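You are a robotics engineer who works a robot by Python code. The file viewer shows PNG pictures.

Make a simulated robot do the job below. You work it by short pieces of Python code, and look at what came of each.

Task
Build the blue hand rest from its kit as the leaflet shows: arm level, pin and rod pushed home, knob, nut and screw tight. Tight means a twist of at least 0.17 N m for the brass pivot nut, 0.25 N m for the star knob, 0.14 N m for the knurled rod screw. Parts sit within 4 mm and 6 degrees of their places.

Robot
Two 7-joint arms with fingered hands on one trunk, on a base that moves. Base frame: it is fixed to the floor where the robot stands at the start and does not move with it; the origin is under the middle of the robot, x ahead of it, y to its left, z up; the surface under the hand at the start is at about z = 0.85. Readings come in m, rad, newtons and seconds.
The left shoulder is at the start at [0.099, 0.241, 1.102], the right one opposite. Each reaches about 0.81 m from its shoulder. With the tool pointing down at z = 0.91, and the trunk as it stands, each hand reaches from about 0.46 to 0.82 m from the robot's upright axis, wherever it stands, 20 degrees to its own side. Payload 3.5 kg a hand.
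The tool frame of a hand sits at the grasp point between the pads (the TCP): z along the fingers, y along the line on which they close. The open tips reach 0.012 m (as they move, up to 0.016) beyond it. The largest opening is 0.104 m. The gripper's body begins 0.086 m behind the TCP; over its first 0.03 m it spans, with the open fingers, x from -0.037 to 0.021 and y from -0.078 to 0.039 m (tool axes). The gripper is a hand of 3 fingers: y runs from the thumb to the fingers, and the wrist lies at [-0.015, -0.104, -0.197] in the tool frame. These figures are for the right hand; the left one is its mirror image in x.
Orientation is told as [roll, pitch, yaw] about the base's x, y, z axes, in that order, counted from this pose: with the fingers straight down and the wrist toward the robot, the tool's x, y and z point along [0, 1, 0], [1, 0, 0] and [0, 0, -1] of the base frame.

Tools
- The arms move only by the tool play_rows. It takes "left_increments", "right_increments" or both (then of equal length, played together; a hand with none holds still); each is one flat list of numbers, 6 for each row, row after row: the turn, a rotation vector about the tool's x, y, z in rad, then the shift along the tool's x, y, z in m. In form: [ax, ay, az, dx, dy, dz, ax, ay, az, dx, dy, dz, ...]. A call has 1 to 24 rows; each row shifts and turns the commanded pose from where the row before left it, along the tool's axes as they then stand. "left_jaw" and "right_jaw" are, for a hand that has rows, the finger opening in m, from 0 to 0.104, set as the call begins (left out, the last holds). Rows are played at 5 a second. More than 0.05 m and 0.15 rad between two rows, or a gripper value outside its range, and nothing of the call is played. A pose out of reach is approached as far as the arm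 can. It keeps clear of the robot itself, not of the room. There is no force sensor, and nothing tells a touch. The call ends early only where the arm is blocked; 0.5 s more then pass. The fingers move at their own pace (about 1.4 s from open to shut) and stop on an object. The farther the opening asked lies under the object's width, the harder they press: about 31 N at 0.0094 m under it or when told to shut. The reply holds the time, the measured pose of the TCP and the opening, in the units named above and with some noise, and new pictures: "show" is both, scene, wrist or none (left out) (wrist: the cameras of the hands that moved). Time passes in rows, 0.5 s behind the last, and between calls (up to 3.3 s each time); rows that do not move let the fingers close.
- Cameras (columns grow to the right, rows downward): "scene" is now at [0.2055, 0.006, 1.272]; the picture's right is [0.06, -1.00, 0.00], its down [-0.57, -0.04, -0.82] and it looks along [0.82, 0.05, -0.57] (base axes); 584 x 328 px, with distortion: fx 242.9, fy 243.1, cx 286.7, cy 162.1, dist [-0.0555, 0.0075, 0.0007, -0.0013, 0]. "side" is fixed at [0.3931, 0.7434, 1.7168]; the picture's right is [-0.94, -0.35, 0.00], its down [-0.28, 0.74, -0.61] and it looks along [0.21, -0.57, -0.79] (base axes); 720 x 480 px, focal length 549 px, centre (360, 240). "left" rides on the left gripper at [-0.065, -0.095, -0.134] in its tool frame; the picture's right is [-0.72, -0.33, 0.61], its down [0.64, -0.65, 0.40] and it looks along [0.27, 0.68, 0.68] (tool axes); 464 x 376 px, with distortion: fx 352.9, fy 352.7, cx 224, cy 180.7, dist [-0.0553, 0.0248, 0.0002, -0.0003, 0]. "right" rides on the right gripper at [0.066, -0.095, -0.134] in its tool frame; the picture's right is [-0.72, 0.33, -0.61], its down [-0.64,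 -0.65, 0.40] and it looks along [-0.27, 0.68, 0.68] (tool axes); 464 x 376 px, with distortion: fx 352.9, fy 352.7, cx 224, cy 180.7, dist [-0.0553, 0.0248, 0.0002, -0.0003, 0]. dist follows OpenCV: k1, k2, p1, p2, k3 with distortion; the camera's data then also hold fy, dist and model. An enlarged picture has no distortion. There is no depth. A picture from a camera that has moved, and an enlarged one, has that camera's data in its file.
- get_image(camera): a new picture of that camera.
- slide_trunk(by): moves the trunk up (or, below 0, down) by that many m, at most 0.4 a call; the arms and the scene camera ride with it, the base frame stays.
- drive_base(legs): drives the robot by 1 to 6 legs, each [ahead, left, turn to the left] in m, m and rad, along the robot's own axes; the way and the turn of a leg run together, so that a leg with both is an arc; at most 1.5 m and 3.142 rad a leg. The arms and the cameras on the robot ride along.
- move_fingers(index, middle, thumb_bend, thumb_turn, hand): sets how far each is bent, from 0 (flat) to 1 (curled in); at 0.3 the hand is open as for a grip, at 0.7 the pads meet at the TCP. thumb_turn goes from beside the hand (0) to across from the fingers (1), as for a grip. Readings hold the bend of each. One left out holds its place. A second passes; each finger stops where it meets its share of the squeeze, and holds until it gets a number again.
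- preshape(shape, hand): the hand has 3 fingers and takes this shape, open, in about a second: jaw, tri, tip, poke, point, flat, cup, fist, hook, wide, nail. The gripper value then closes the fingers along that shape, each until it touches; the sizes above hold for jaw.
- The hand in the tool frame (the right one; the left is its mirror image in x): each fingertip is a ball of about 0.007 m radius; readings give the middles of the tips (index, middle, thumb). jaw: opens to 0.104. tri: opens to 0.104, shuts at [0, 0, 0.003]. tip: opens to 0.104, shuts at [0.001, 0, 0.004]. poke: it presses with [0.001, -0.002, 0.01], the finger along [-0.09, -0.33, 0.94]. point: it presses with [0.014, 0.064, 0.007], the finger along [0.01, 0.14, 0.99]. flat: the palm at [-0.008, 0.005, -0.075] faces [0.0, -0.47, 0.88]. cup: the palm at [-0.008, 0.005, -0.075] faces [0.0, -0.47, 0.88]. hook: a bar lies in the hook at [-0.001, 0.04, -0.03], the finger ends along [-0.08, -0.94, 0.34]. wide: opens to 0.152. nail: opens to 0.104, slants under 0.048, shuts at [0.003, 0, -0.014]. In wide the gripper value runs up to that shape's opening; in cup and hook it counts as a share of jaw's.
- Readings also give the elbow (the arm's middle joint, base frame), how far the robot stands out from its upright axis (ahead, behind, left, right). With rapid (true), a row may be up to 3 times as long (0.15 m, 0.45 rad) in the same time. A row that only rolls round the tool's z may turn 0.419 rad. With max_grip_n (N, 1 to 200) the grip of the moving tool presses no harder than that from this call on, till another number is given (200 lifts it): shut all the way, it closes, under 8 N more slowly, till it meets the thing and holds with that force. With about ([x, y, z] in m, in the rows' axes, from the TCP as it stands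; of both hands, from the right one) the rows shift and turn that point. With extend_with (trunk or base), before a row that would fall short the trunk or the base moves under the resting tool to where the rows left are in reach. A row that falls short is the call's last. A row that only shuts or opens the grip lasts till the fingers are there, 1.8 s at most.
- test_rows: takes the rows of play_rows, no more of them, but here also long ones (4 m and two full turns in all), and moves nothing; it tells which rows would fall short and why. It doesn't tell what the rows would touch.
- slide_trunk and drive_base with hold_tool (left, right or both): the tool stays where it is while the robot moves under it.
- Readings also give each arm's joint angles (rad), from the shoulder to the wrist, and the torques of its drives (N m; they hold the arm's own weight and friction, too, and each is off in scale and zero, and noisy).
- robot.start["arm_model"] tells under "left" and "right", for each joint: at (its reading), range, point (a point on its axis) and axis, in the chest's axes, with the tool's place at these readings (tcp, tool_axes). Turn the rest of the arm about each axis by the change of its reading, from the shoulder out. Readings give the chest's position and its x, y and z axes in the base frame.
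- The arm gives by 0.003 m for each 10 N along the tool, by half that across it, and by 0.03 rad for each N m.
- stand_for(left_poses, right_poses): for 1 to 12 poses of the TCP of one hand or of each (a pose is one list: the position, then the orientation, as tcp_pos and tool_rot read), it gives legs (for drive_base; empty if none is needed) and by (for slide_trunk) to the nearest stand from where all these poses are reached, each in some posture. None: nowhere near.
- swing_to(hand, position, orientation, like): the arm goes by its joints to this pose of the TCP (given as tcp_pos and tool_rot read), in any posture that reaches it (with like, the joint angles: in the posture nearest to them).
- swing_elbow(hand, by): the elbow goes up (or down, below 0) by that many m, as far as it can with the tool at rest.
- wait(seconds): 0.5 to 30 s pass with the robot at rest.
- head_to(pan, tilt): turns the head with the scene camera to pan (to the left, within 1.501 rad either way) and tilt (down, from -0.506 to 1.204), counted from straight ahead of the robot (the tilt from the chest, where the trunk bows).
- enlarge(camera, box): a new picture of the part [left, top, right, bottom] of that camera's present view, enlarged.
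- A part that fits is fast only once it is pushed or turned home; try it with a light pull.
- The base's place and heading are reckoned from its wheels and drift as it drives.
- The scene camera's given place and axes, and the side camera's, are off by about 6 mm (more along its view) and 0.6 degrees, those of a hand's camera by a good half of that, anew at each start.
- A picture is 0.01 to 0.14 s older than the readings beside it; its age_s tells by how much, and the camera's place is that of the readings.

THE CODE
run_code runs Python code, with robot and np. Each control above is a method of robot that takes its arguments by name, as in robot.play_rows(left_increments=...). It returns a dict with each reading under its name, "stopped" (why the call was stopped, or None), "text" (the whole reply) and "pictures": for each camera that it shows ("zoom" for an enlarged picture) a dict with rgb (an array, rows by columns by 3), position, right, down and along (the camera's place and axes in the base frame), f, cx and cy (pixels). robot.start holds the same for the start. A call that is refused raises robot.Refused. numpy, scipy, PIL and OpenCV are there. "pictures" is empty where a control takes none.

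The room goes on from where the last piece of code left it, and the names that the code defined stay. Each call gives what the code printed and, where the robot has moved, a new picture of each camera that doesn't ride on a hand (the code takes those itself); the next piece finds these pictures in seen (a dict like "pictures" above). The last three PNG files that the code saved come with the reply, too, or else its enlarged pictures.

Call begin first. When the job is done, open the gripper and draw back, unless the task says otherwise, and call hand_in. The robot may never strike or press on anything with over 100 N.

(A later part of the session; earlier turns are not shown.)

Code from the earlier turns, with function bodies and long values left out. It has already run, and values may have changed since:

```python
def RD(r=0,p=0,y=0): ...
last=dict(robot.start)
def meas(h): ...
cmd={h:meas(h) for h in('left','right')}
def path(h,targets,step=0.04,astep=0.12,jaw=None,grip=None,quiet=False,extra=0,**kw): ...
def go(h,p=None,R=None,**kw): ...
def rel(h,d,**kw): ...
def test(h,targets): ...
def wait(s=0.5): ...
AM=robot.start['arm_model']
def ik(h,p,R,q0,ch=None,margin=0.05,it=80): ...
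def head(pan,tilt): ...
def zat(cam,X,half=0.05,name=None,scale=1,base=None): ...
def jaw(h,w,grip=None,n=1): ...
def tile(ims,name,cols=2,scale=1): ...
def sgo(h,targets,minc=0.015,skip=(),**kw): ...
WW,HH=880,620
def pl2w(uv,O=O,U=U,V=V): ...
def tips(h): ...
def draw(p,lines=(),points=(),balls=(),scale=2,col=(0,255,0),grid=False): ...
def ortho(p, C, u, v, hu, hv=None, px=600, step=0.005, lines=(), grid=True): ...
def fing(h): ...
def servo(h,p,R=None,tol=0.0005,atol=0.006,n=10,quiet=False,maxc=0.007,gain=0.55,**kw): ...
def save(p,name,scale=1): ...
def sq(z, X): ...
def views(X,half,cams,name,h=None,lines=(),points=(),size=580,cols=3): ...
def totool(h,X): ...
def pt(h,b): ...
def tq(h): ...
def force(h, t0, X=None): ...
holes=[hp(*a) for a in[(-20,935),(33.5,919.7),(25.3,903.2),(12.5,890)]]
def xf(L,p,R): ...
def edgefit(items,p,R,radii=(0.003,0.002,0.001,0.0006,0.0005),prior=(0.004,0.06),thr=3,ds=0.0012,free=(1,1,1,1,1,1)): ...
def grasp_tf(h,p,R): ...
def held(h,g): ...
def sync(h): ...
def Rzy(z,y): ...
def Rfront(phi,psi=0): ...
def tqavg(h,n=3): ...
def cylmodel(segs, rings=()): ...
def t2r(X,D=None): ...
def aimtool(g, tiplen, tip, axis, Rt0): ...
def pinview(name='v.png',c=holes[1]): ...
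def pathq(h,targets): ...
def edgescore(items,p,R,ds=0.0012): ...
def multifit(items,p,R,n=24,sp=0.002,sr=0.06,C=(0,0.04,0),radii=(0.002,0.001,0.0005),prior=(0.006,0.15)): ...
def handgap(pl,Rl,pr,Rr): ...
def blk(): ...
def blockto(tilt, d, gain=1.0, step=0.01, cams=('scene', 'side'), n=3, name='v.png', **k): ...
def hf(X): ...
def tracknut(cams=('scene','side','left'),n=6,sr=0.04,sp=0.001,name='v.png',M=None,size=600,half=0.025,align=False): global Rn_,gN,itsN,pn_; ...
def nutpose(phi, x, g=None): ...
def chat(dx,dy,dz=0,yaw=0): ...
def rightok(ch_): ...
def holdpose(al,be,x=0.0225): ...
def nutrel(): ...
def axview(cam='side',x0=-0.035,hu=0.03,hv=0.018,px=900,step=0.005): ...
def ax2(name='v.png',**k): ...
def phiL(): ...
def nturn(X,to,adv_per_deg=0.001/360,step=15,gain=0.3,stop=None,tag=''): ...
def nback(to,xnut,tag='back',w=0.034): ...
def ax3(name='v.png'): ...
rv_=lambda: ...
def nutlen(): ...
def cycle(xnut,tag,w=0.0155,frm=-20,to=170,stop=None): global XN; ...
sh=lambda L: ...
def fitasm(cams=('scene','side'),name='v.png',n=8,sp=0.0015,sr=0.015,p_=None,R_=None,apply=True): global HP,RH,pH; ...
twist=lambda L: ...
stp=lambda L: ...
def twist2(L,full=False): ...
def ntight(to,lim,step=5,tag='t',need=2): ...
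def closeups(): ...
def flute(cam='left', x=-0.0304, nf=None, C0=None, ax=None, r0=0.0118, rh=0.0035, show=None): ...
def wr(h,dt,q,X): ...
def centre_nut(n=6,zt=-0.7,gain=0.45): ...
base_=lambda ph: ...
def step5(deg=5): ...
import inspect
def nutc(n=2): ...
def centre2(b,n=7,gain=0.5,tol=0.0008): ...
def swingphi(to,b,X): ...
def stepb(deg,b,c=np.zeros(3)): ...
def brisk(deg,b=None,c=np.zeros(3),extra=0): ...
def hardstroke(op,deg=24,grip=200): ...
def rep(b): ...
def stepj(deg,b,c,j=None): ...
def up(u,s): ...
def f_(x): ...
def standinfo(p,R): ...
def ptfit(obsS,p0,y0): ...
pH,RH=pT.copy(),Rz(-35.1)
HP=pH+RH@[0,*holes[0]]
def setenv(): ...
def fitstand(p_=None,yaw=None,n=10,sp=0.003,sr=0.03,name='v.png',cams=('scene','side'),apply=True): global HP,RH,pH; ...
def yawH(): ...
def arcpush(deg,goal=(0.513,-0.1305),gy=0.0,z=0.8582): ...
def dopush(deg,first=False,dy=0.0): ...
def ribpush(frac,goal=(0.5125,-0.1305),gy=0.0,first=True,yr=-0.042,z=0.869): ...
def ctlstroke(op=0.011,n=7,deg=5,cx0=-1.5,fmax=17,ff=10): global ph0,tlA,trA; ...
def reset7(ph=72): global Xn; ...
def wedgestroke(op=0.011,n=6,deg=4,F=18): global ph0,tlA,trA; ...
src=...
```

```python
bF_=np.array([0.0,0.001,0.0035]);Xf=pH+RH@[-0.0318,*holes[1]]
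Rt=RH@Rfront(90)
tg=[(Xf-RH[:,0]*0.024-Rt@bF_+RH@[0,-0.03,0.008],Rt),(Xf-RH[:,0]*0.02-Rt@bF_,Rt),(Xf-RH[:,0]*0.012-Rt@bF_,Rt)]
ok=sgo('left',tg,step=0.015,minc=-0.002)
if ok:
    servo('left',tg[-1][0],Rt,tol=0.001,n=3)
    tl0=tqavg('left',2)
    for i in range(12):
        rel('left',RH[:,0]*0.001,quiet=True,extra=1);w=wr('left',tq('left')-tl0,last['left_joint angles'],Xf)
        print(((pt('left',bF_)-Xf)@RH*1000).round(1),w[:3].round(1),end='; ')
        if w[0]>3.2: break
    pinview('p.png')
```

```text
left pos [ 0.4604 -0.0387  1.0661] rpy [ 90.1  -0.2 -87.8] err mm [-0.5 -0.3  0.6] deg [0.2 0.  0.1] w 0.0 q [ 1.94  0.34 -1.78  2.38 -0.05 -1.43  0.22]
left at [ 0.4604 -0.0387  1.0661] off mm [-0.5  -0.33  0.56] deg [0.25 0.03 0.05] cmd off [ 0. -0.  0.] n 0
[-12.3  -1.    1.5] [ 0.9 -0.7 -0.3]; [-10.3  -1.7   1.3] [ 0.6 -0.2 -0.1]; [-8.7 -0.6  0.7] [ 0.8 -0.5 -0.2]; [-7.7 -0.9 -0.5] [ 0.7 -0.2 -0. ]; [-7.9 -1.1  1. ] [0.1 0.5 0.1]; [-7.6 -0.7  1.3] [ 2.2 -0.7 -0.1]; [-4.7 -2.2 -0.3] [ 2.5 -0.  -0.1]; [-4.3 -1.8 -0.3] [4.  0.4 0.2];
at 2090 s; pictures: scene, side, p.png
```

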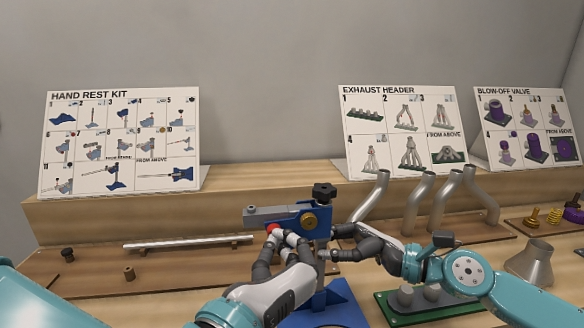

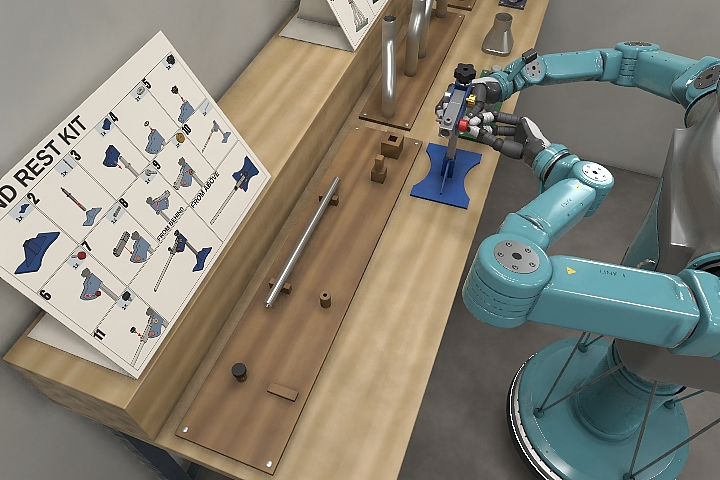

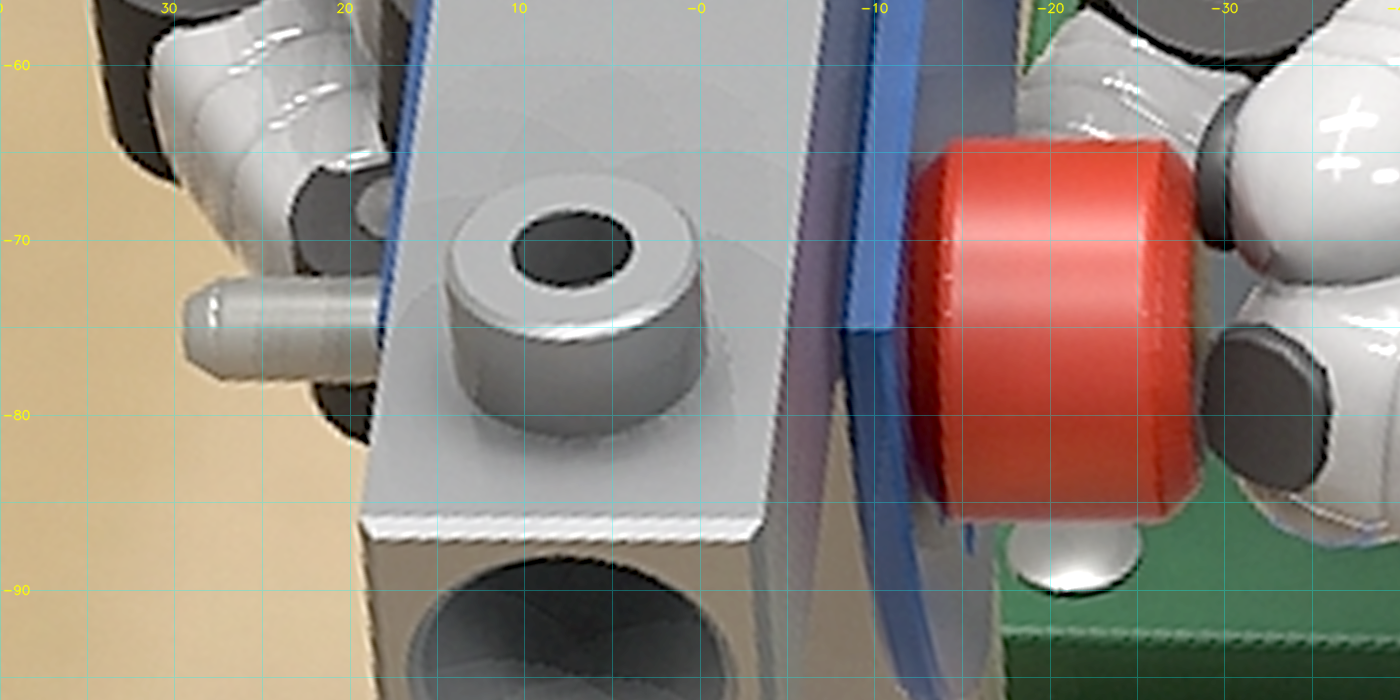

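```python
rel('left',-RH[:,0]*0.012,step=0.004,quiet=True);sync('left')
ok=sgo('left',[(np.array([0.445,-0.05,1.05]),cmd['left'][1]),(np.array([0.43,-0.06,0.99]),RD(0,-40,-30)),(np.array([0.45,0.03,0.98]),RD(0,-30,-20)),(np.array([0.56,0.17,0.99]),RD(0,-20,0))],step=0.03,minc=0.004)
jaw('left',0.045,grip=200)
fitasm(name=None,n=4);setenv()
head(0.15,0.45)
o=[]
for X in [(0.721,0.025,0.882),(0.721,0.33,0.882)]:
    for c in ['scene','side','left']:
        z=zat(c,np.array(X),0.03);o.append(draw(sq(z,np.array(X)),points=[np.array(X)],scale=560/z['rgb'].shape[0]))
tile(o,'a.png',3)
```

```text
left pos [0.5605 0.1698 0.9892] rpy [ -0.5 -20.2   0.3] err mm [ 0.5 -0.2 -0.8] deg [-0.5 -0.2  0.1] w 0.0 q [ 1.39  0.7  -0.95  2.11  0.53 -1.59  1.04]
scores [688, 685, 422, 301]
head [ 0.5112 -0.1209  1.0955] [-0.41 -0.01  1.79] (728, 0.19)
at 2099 s; pictures: scene, side, a.png
```

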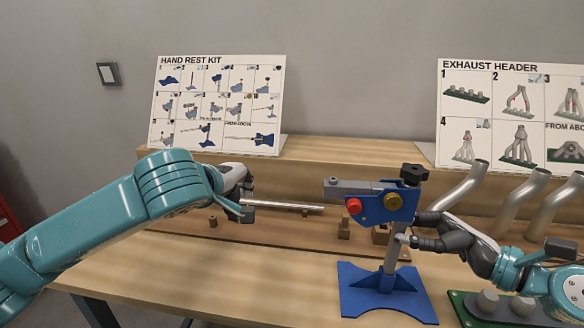

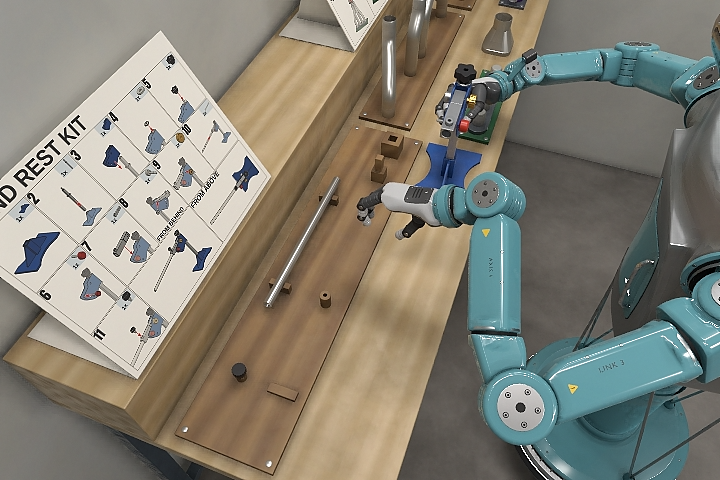

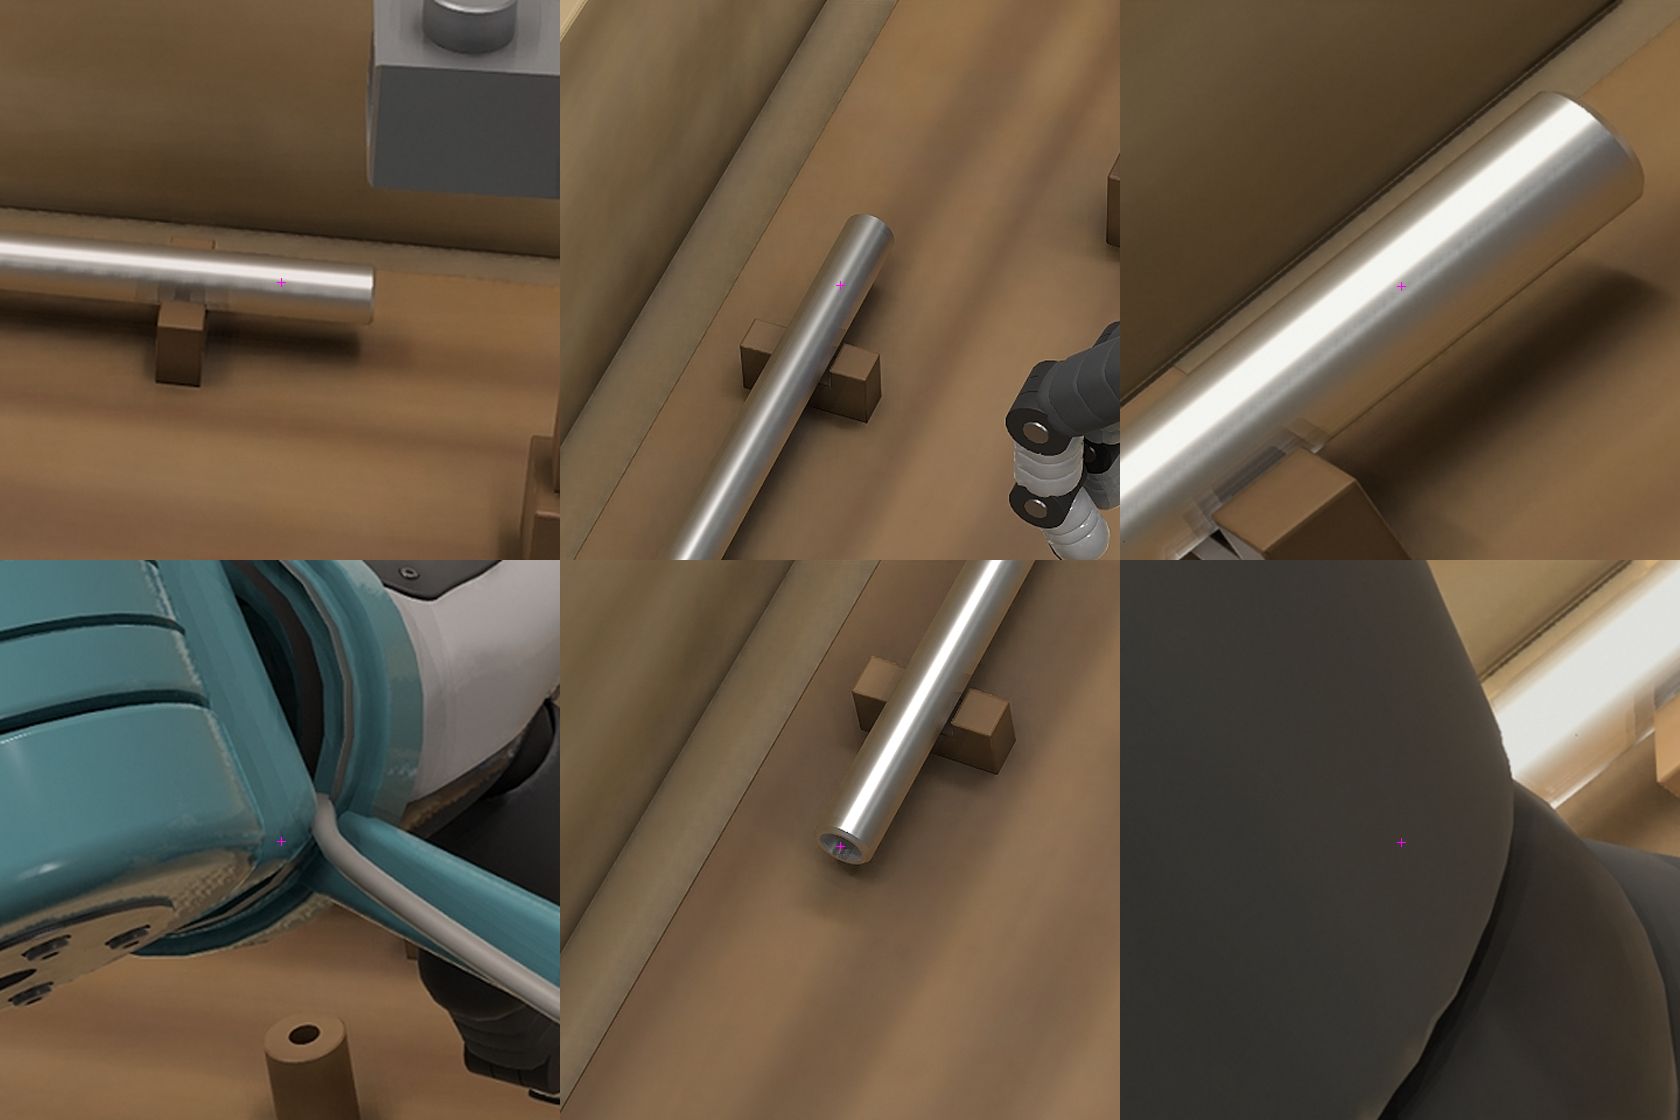

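```python
sgo('left',[(np.array([0.55,0.30,0.96]),RD(0,-20,10))],step=0.03)
head(0.3,0.4)
# leaflet 'from above', rectified
g_=np.array([[0,0],[WW,0],[WW,HH],[0,HH]],float);Wc=t2r(pl2w(g_));u_=(Wc[1]-Wc[0]);u_/=np.linalg.norm(u_);v_=(Wc[0]-Wc[3]);v_/=np.linalg.norm(v_)
Cc=t2r(pl2w(np.array([[WW*0.78,HH*0.82]])))[0]
z=zat('scene',Cc,0.055);save(ortho(z,Cc,u_,v_,0.09,hv=0.045,px=1600,grid=False),'l.png')
RRod=Rzy([0,1,0],[0,0,1]) # local z along +y
its_r=[zat('scene',np.array([0.721,0.165,0.882]),0.11),zat('side',np.array([0.721,0.165,0.882]),0.15)]
ends=[zat(c,np.array([0.721,y,0.882]),0.03) for y in (0.01,0.32) for c in ('scene','side')]
for r_ in (0.007,0.0075,0.008):
    M_=cylmodel([(-0.165,0.165,r_)]);it=[(z,M_) for z in ends]
    p_,R_,q=edgefit(it,np.array([0.721,0.163,0.882]),RRod,radii=(0.003,0.002,0.001,0.0005));print(r_,p_,R_[:,2],q,edgescore(it,p_,R_))
M_=cylmodel([(-0.167,0.167,0.0075)],[(-0.167,0.0075),(0.167,0.0075)]);it=[(z,M_) for z in ends]
pR,RR_,q=edgefit(it,np.array([0.721,0.163,0.882]),RRod,radii=(0.003,0.002,0.001,0.0005));print(pR,RR_[:,2],q)
tile([draw(z,xf(M_(pR,RR_,z),pR,RR_),scale=480/z['rgb'].shape[0]) for z in ends],'a.png',2)
```

```text
left pos [0.5487 0.2989 0.9578] rpy [ -0.6 -20.3   9.9] err mm [-1.3 -1.1 -2.2] deg [-0.5 -0.4 -0.3] w 0.0444 q [ 1.2   1.06 -0.85  2.16  0.55 -1.4   1.09]
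numpy/_core/fromnumeric.py:3860: RuntimeWarning: Mean of empty slice.
  return _methods._mean(a, axis=axis, dtype=dtype,
numpy/_core/_methods.py:144: RuntimeWarning: invalid value encountered in scalar divide
  ret = ret.dtype.type(ret / rcount)
0.007 [0.721 0.163 0.882] [-0.  1.  0.] (0, nan) 405.44977
0.0075 [0.7209 0.163  0.8805] [-0.0012  1.      0.0022] (430, 0.0) 679.7726
0.008 [0.7212 0.163  0.8808] [-0.001  1.     0.002] (568, 0.0) 618.33167
[0.7209 0.1624 0.8805] [-0.0014  1.      0.0025] (479, 0.01)
at 2102 s; pictures: scene, side, l.png, a.png
```

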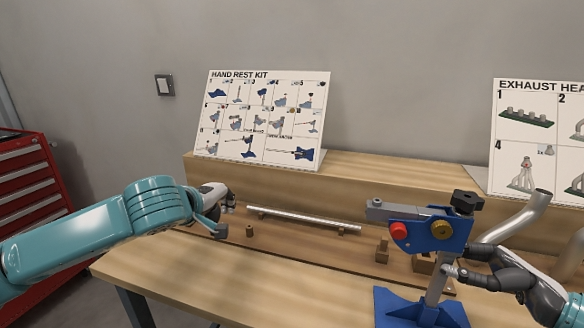

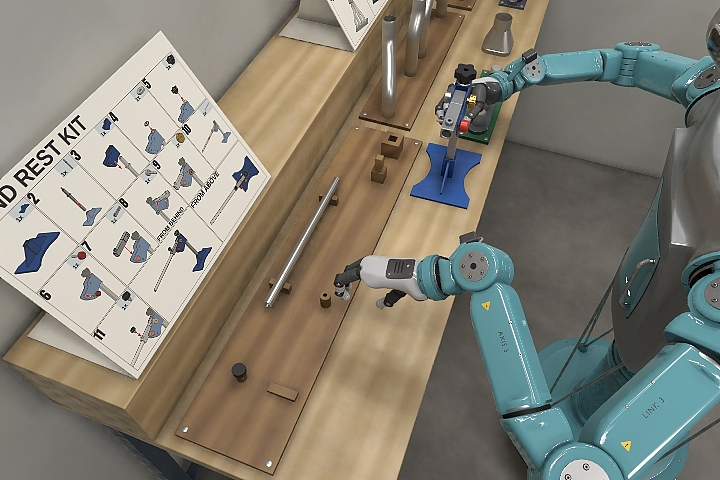

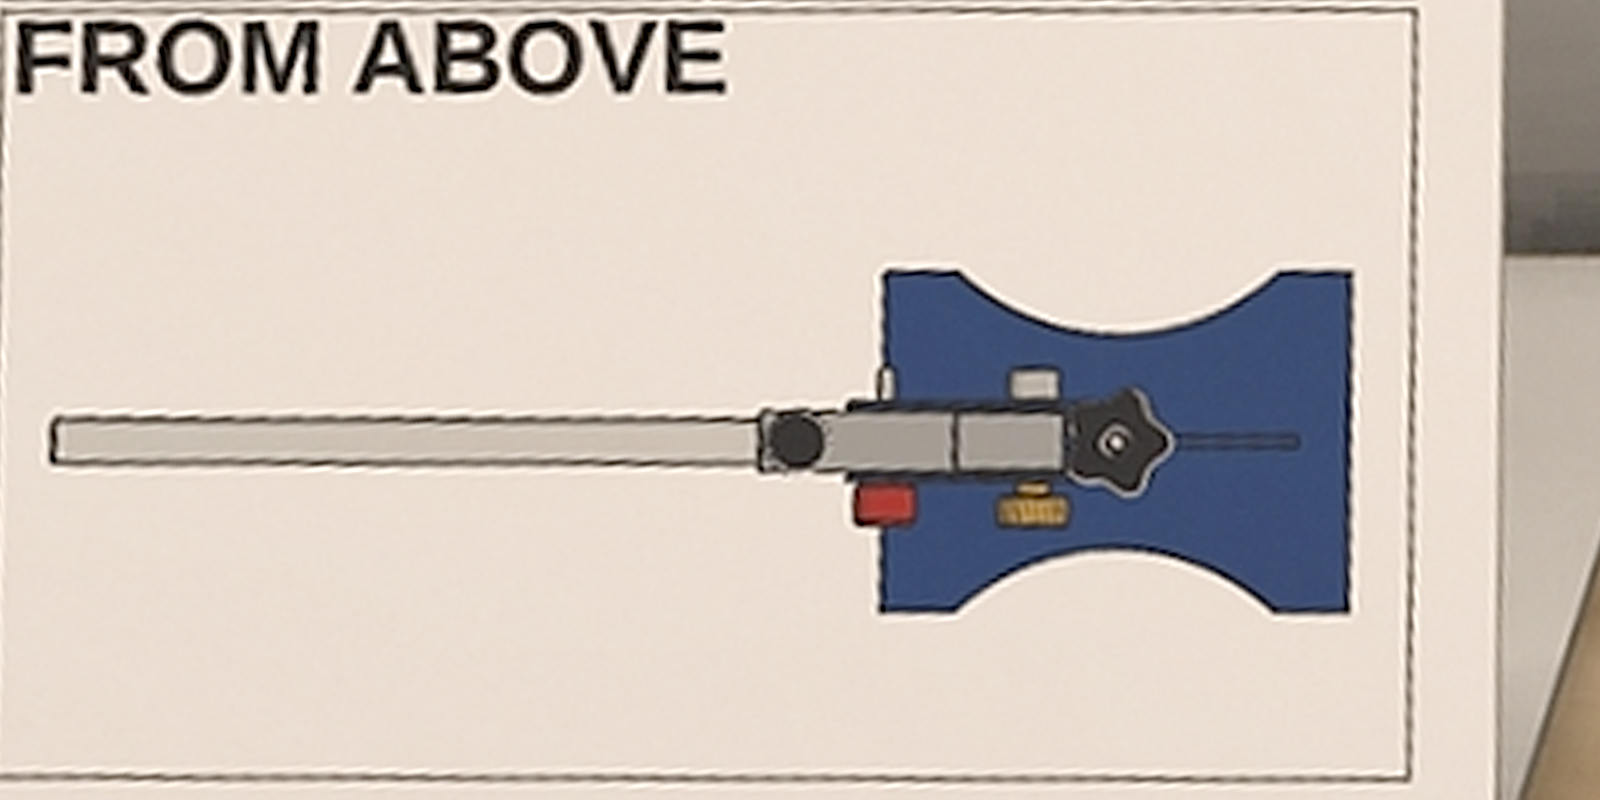

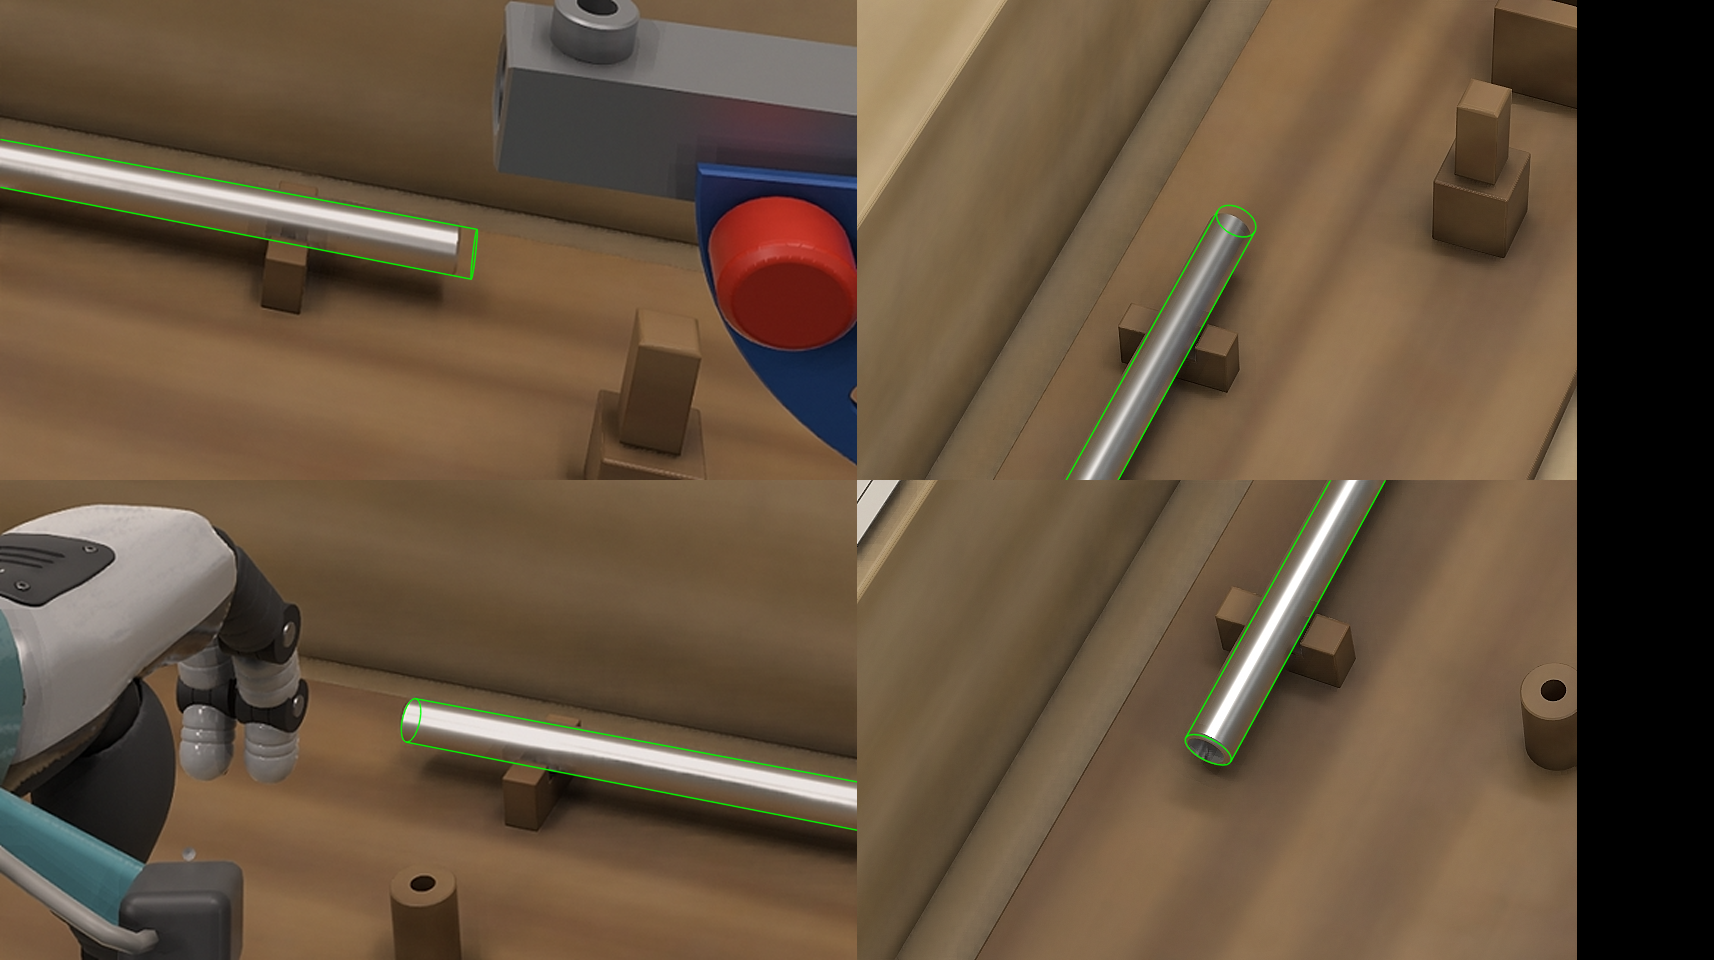

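```python
RL_=0.1647
pR=np.array([0.7209,0.1648,0.8805])
Rg_=RD(0,-20,0);bRod=np.array([0.0,0.0,0.0022])
jaw('left',0.034,grip=200)
Pg_=pR-Rg_@bRod
ok=sgo('left',[(np.array([0.62,0.22,0.99]),Rg_),(Pg_-Rg_[:,2]*0.05,Rg_),(Pg_-Rg_[:,2]*0.025,Rg_)],step=0.03,minc=0.004)
if ok:
    servo('left',Pg_-Rg_[:,2]*0.022,Rg_,tol=0.001,n=3)
    rel('left',Rg_[:,2]*0.02,step=0.007,quiet=True);servo('left',Pg_,Rg_,tol=0.0007,n=6)
    head(0.2,0.45)
    M_=cylmodel([(-0.05,0.05,0.0075)])
    Z=views(pR,0.04,['scene','side','left'],'a.png',h='left',lines=[np.array([pR-[0,0.05,0],pR+[0,0.05,0]])])
    print(((tips('left')-pR)*1000).round(1))
```

```text
left pos [0.7111 0.1641 0.9071] rpy [ -0.3 -20.1   0.3] err mm [-0.5 -0.7  1. ] deg [-0.3 -0.1  0.2] w 0.0339 q [ 1.37  0.44 -1.02  1.35  0.4  -1.09  0.84]
left at [0.7129 0.1653 0.9046] off mm [0.28 0.5  1.36] deg [0.27 0.   0.27] cmd off [-0.4  1.5  0.3] n 2
left at [0.7207 0.165  0.8823] off mm [ 0.55  0.2  -0.27] deg [-0.    0.18  0.06] cmd off [-0.3  0.7  0.2] n 3
[[ 23.6  -7.6   5.8]
 [ 23.2   9.4   5.9]
 [-22.6   0.4  -9.4]]
at 2111 s; pictures: scene, side, a.png
```

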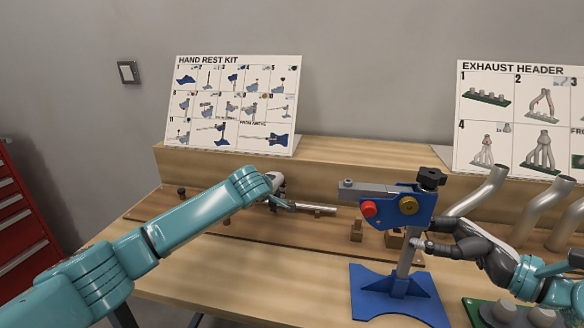

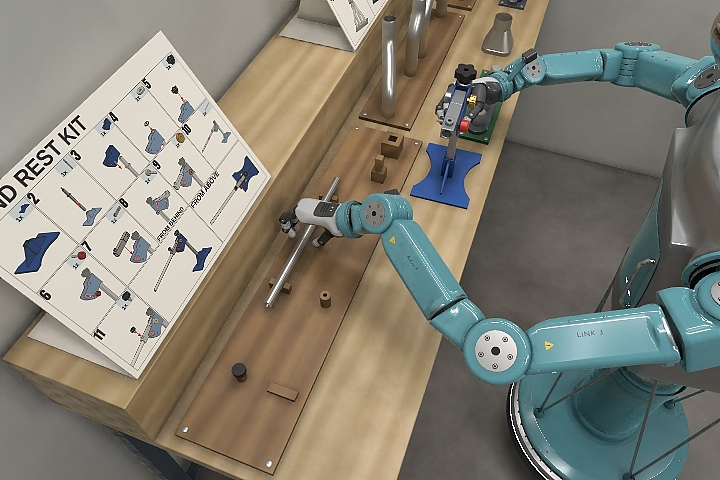

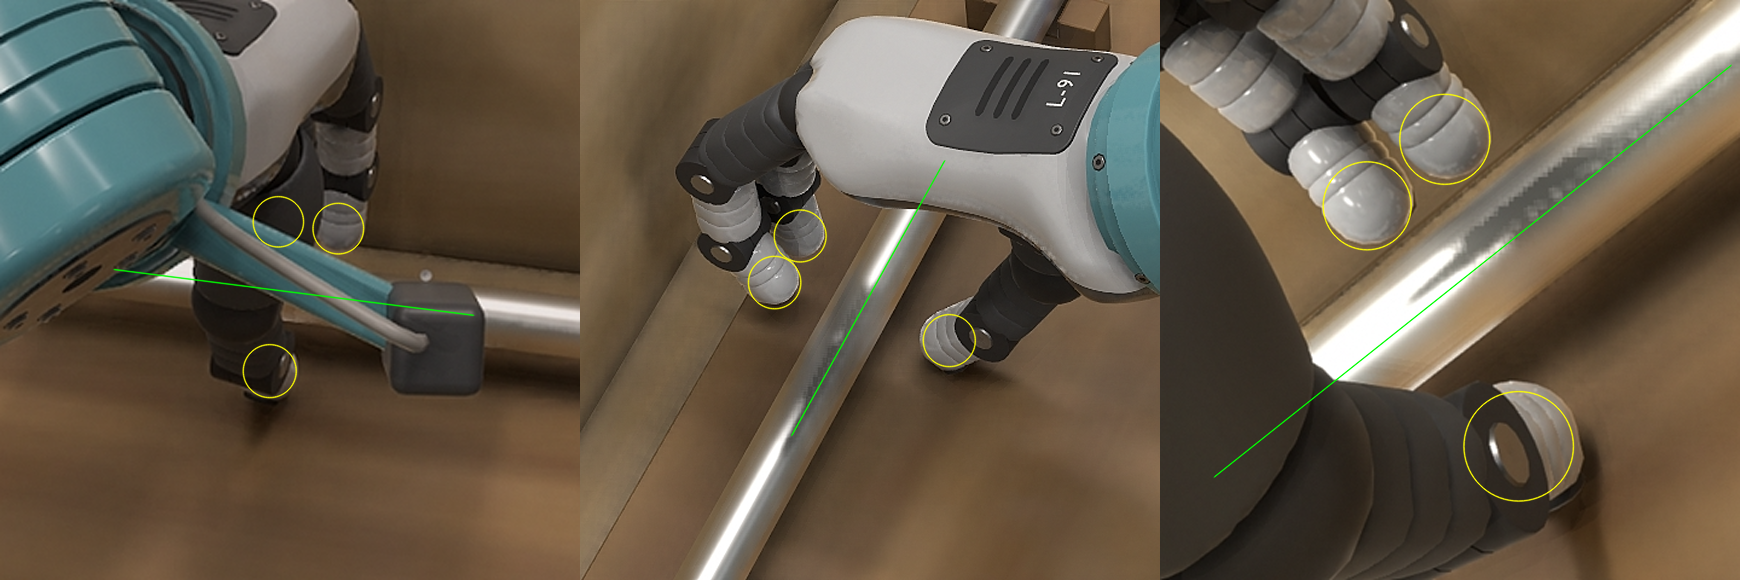

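```python
RODM=cylmodel([(-RL_,RL_,0.0075)],[(-RL_+0.0003,0.0074),(RL_,0.0074)])
def fitrod(p_,R_,name=None,cams=('scene','side'),n=4,sp=0.0015,sr=0.008,zr=(-RL_,RL_),ring=(1,1)):
    it=[]
    for s_,rg in zip((-1,1),ring):
        z0,z1=(zr[0],zr[0]+0.07) if s_<0 else (zr[1]-0.07,zr[1])
        M=cylmodel([(z0,z1,0.0075)],[(s_*RL_,0.0074)] if rg else [])
        for c in cams: it.append((zat(c,p_+R_[:,2]*(z0+z1)/2,0.035),M))
    p,R,q=multifit(it,p_,R_,n,sp,sr,C=(0,0,0),radii=(0.003,0.0015,0.0008,0.0005),prior=(0.006,0.05))
    if name: tile([draw(z,xf(M(p,R,z),p,R),scale=440/z['rgb'].shape[0]) for z,M in it],name,2)
    return p,R,q
tl0=tqavg('left',1)
jaw('left',0.018);jaw('left',0.0075);wait(0.5);fing('left')
gR=grasp_tf('left',pR,RRod)
rel('left',[0,0,0.012],step=0.004,quiet=True);wait(1);fing('left');print(force('left',tl0).round(1))
p_,R_,q=fitrod(*held('left',gR),name='a.png');print(p_,R_[:,2],q,'pred',held('left',gR)[0],held('left',gR)[1][:,2],'in tool',totool('left',p_)*1000)
```

```text
left w 0.0121 tips [ -7.3  11.4   4.7   9.1  11.4   3.2   0.6 -12.8   2.4] bend [0.66, 0.67, 0.65, 1.0]
left w 0.0127 tips [ -8.7  12.    2.8   8.   12.    3.6   0.6 -12.8   2.4] bend [0.67, 0.66, 0.65, 1.0]
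[-0.7  0.1 -0.1]
scores [283, 271, 251, 247]
[0.7216 0.1647 0.8933] [ 0.006   0.9999 -0.0088] (352, 0.18) pred [0.7211 0.1641 0.8932] [-0.  1. -0.] in tool [0.2241 0.1379 1.6801]
at 2116 s; pictures: scene, side, a.png
```

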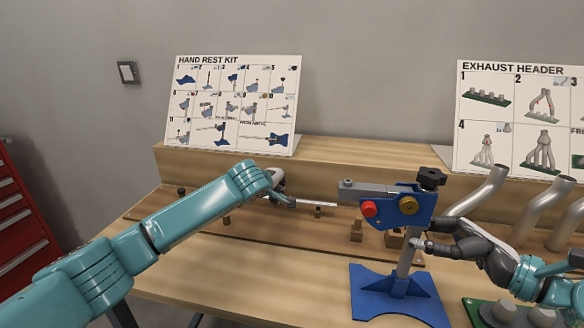

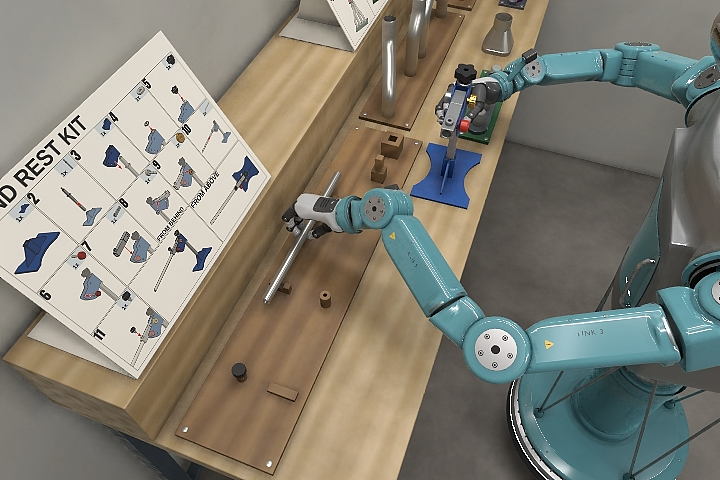

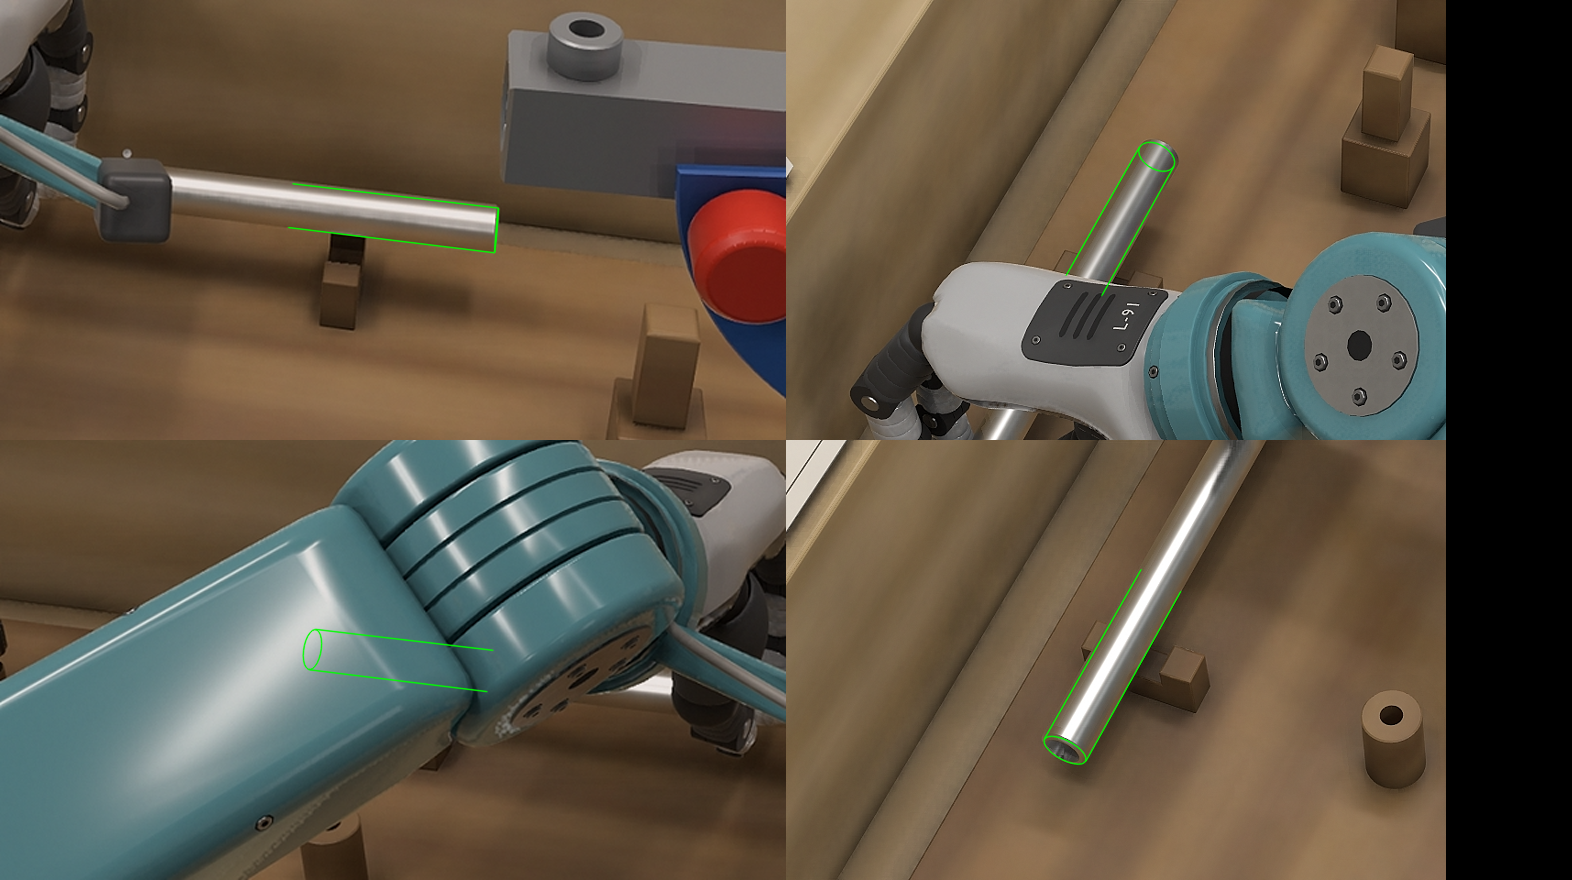

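```python
gR=grasp_tf('left',p_,Rzy(R_[:,2],RRod[:,1]) if False else R_)
gR=(gR[0],meas('left')[1].T@RRod)  # keep the nominal direction until it is measured near the socket
MOUTH=np.array([0,0.1298,-0.0154])
def rodpose(d,pitch,dx=0,dz=0,g=None):
    # tool pose with the rod's tip d metres inside the mouth
    g=g or gR;P,Rt,b=aimtool(g,RL_,pH+RH@(MOUTH+[dx,-d,dz]),-RH[:,1],RH@RD(0,pitch,0));return P,Rt
for pit in (-25,-15,-5,5):
    o=[]
    for d in (-0.03,0.02,0.075):
        P_,Rt=rodpose(d,pit);q,ok=ik('left',P_,Rt,np.array([1.39,0.7,-0.95,2.11,0.53,-1.59,1.04]));o.append((ok,np.round(q,2).tolist()))
    print(pit,o)
print([AM['left'][k] if False else None for k in []],[j['range'] for j in robot.start['arm_model']['left']['joints']] if 'joints' in robot.start['arm_model']['left'] else robot.start['arm_model']['left'].keys())
```

```text
-25 [(True, [1.52, 0.81, -0.79, 2.33, 0.71, -1.8, 1.07]), (True, [1.57, 0.63, -0.87, 2.28, 0.63, -1.91, 1.13]), (True, [1.67, 0.47, -1.01, 2.2, 0.59, -1.96, 1.24])]
-15 [(True, [1.58, 0.75, -0.77, 2.18, 0.88, -1.88, 1.02]), (True, [1.63, 0.59, -0.84, 2.14, 0.81, -1.96, 1.1]), (True, [1.74, 0.46, -1.0, 2.07, 0.81, -1.95, 1.23])]
-5 [(True, [1.64, 0.69, -0.77, 2.02, 1.01, -1.95, 0.98]), (True, [1.73, 0.58, -0.89, 1.98, 1.0, -1.96, 1.09]), (True, [1.81, 0.44, -1.01, 1.91, 0.99, -1.94, 1.2])]
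5 [(True, [1.76, 0.67, -0.88, 1.84, 1.18, -1.96, 0.96]), (True, [1.81, 0.55, -0.96, 1.81, 1.17, -1.96, 1.06]), (True, [1.87, 0.42, -1.05, 1.74, 1.16, -1.93, 1.16])]
[] dict_keys(['at', 'range', 'point', 'axis', 'slides', 'tcp', 'tool_axes'])
at 2116 s; pictures: none, as the robot has not moved
```

```python
print(np.array(robot.start['arm_model']['left']['range']).round(2).tolist())
for pit in (-40,-32,-25,-15):
    tg=[(np.array([0.70,0.20,0.96]),Rg_),(np.array([0.58,0.21,1.05]),RH@RD(0,pit,0))]+[rodpose(d,pit) for d in (-0.03,0.02,0.05,0.08)]
    print(pit,test('left',tg)[:200],pathq('left',tg).round(2),pathq('left',tg[:3]).round(2))
```

```text
[[-1.15, 2.97], [-0.4, 2.57], [-2.57, 2.57], [0.03, 2.51], [-2.86, 2.86], [-2.01, 2.01], [-3.0, 3.0]]
-40 every row is in reach
left fingertips at the last pose, as now bent (base frame): [[0.514, 0.085, 1.084], [0.514, 0.102, 1.084], [0.494, 0.093, 1.069]] [ 1.5   0.44 -1.04  2.35  0.16 -1.95  1.16] [ 1.36  0.87 -0.81  2.5   0.37 -1.69  1.12]
-32 every row is in reach
left fingertips at the last pose, as now bent (base frame): [[0.515, 0.085, 1.083], [0.515, 0.102, 1.083], [0.493, 0.093, 1.07]] [ 1.58  0.44 -1.01  2.27  0.38 -1.97  1.19] [ 1.45  0.84 -0.79  2.41  0.56 -1.75  1.09]
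-25 every row is in reach
left fingertips at the last pose, as now bent (base frame): [[0.516, 0.085, 1.081], [0.515, 0.102, 1.081], [0.493, 0.093, 1.071]] [ 1.63  0.43 -0.98  2.19  0.55 -1.99  1.2 ] [ 1.51  0.8  -0.78  2.33  0.71 -1.81  1.07]
-15 every row is in reach
left fingertips at the last pose, as now bent (base frame): [[0.516, 0.085, 1.079], [0.516, 0.102, 1.079], [0.492, 0.093, 1.074]] [ 1.69  0.41 -0.94  2.06  0.75 -2.    1.18] [ 1.58  0.75 -0.77  2.18  0.88 -1.88  1.02]
at 2116 s; pictures: scene, side
```

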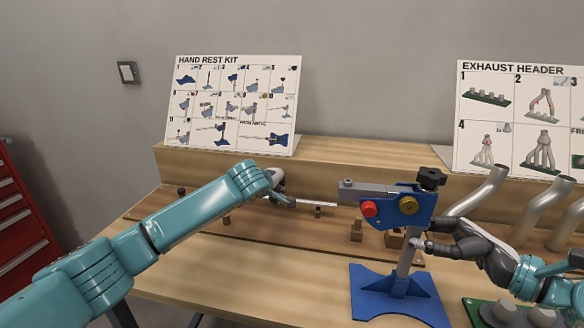

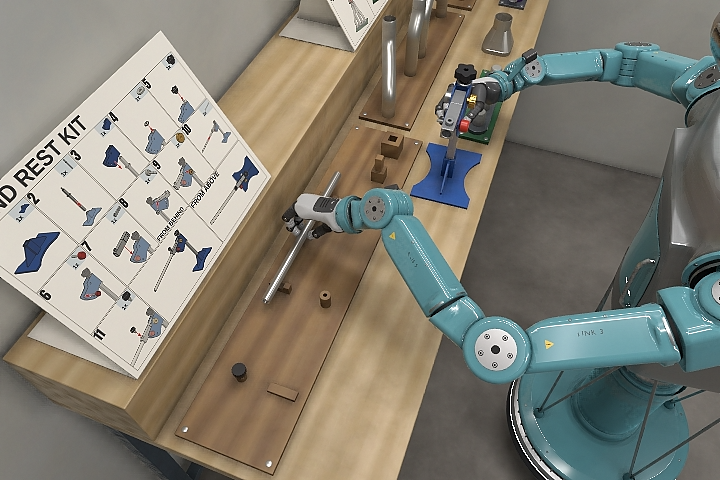

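```python
PIT=-30
rel('left',[0,0,0.03],step=0.01,quiet=True)
tg=[(np.array([0.70,0.20,0.96]),Rg_),(np.array([0.58,0.215,1.05]),RH@RD(0,PIT,0)),rodpose(-0.035,PIT)]
path('left',tg,step=0.015,astep=0.05);fing('left');fing('right')
head(0.05,0.35)
fitasm(name=None,n=5);setenv()
go('left',*rodpose(-0.015,PIT),step=0.006)
p_,R_,q=fitrod(*held('left',gR),name='a.png',sr=0.015,n=6)
def rodrel(p_,R_):
    tip=(p_-R_[:,2]*RL_-pH)@RH-MOUTH;a=RH.T@R_[:,2]
    print('tip vs mouth mm',(tip*1000).round(1),'axis deg (x,z)',np.degrees(a[[0,2]]).round(2));return tip,a
rodrel(p_,R_);print(q);rodrel(*held('left',gR))
```

```text
left pos [0.4981 0.2086 1.0776] rpy [ -0.9 -30.1   2.2] err mm [-1.9  0.6 -1.5] deg [-0.3 -0.1 -0.1] w 0.0135 q [ 1.46  0.86 -0.78  2.4   0.62 -1.74  1.1 ]
left w 0.0135 tips [ -7.4  12.1   3.9   9.1  12.7   2.7  -0.6 -13.3   1.4] bend [0.67, 0.67, 0.65, 1.0]
right w 0.0131 tips [  7.1  12.1   3.6 -10.7  12.2   2.7  -0.1 -14.1   3.3] bend [0.67, 0.67, 0.65, 1.0]
scores [688, 686, 683, 606, 276]
head [ 0.5112 -0.121   1.0952] [-0.35 -0.05  1.89] (704, 0.15)
left pos [0.4991 0.1879 1.0776] rpy [ -0.7 -30.1   2.2] err mm [-0.9 -0.1 -1.7] deg [-0.3 -0.  -0.1] w 0.0133 q [ 1.49  0.78 -0.82  2.39  0.58 -1.8   1.12]
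scores [303, 284, 284, 276, 273, 217]
tip vs mouth mm [ 0.4 15.4 -0.5] axis deg (x,z) [-0.72 -0.07]
(263, 0.08)
tip vs mouth mm [-1.4 15.  -0.9] axis deg (x,z) [ 0.14 -0.29]
at 2124 s; pictures: scene, side, a.png
```

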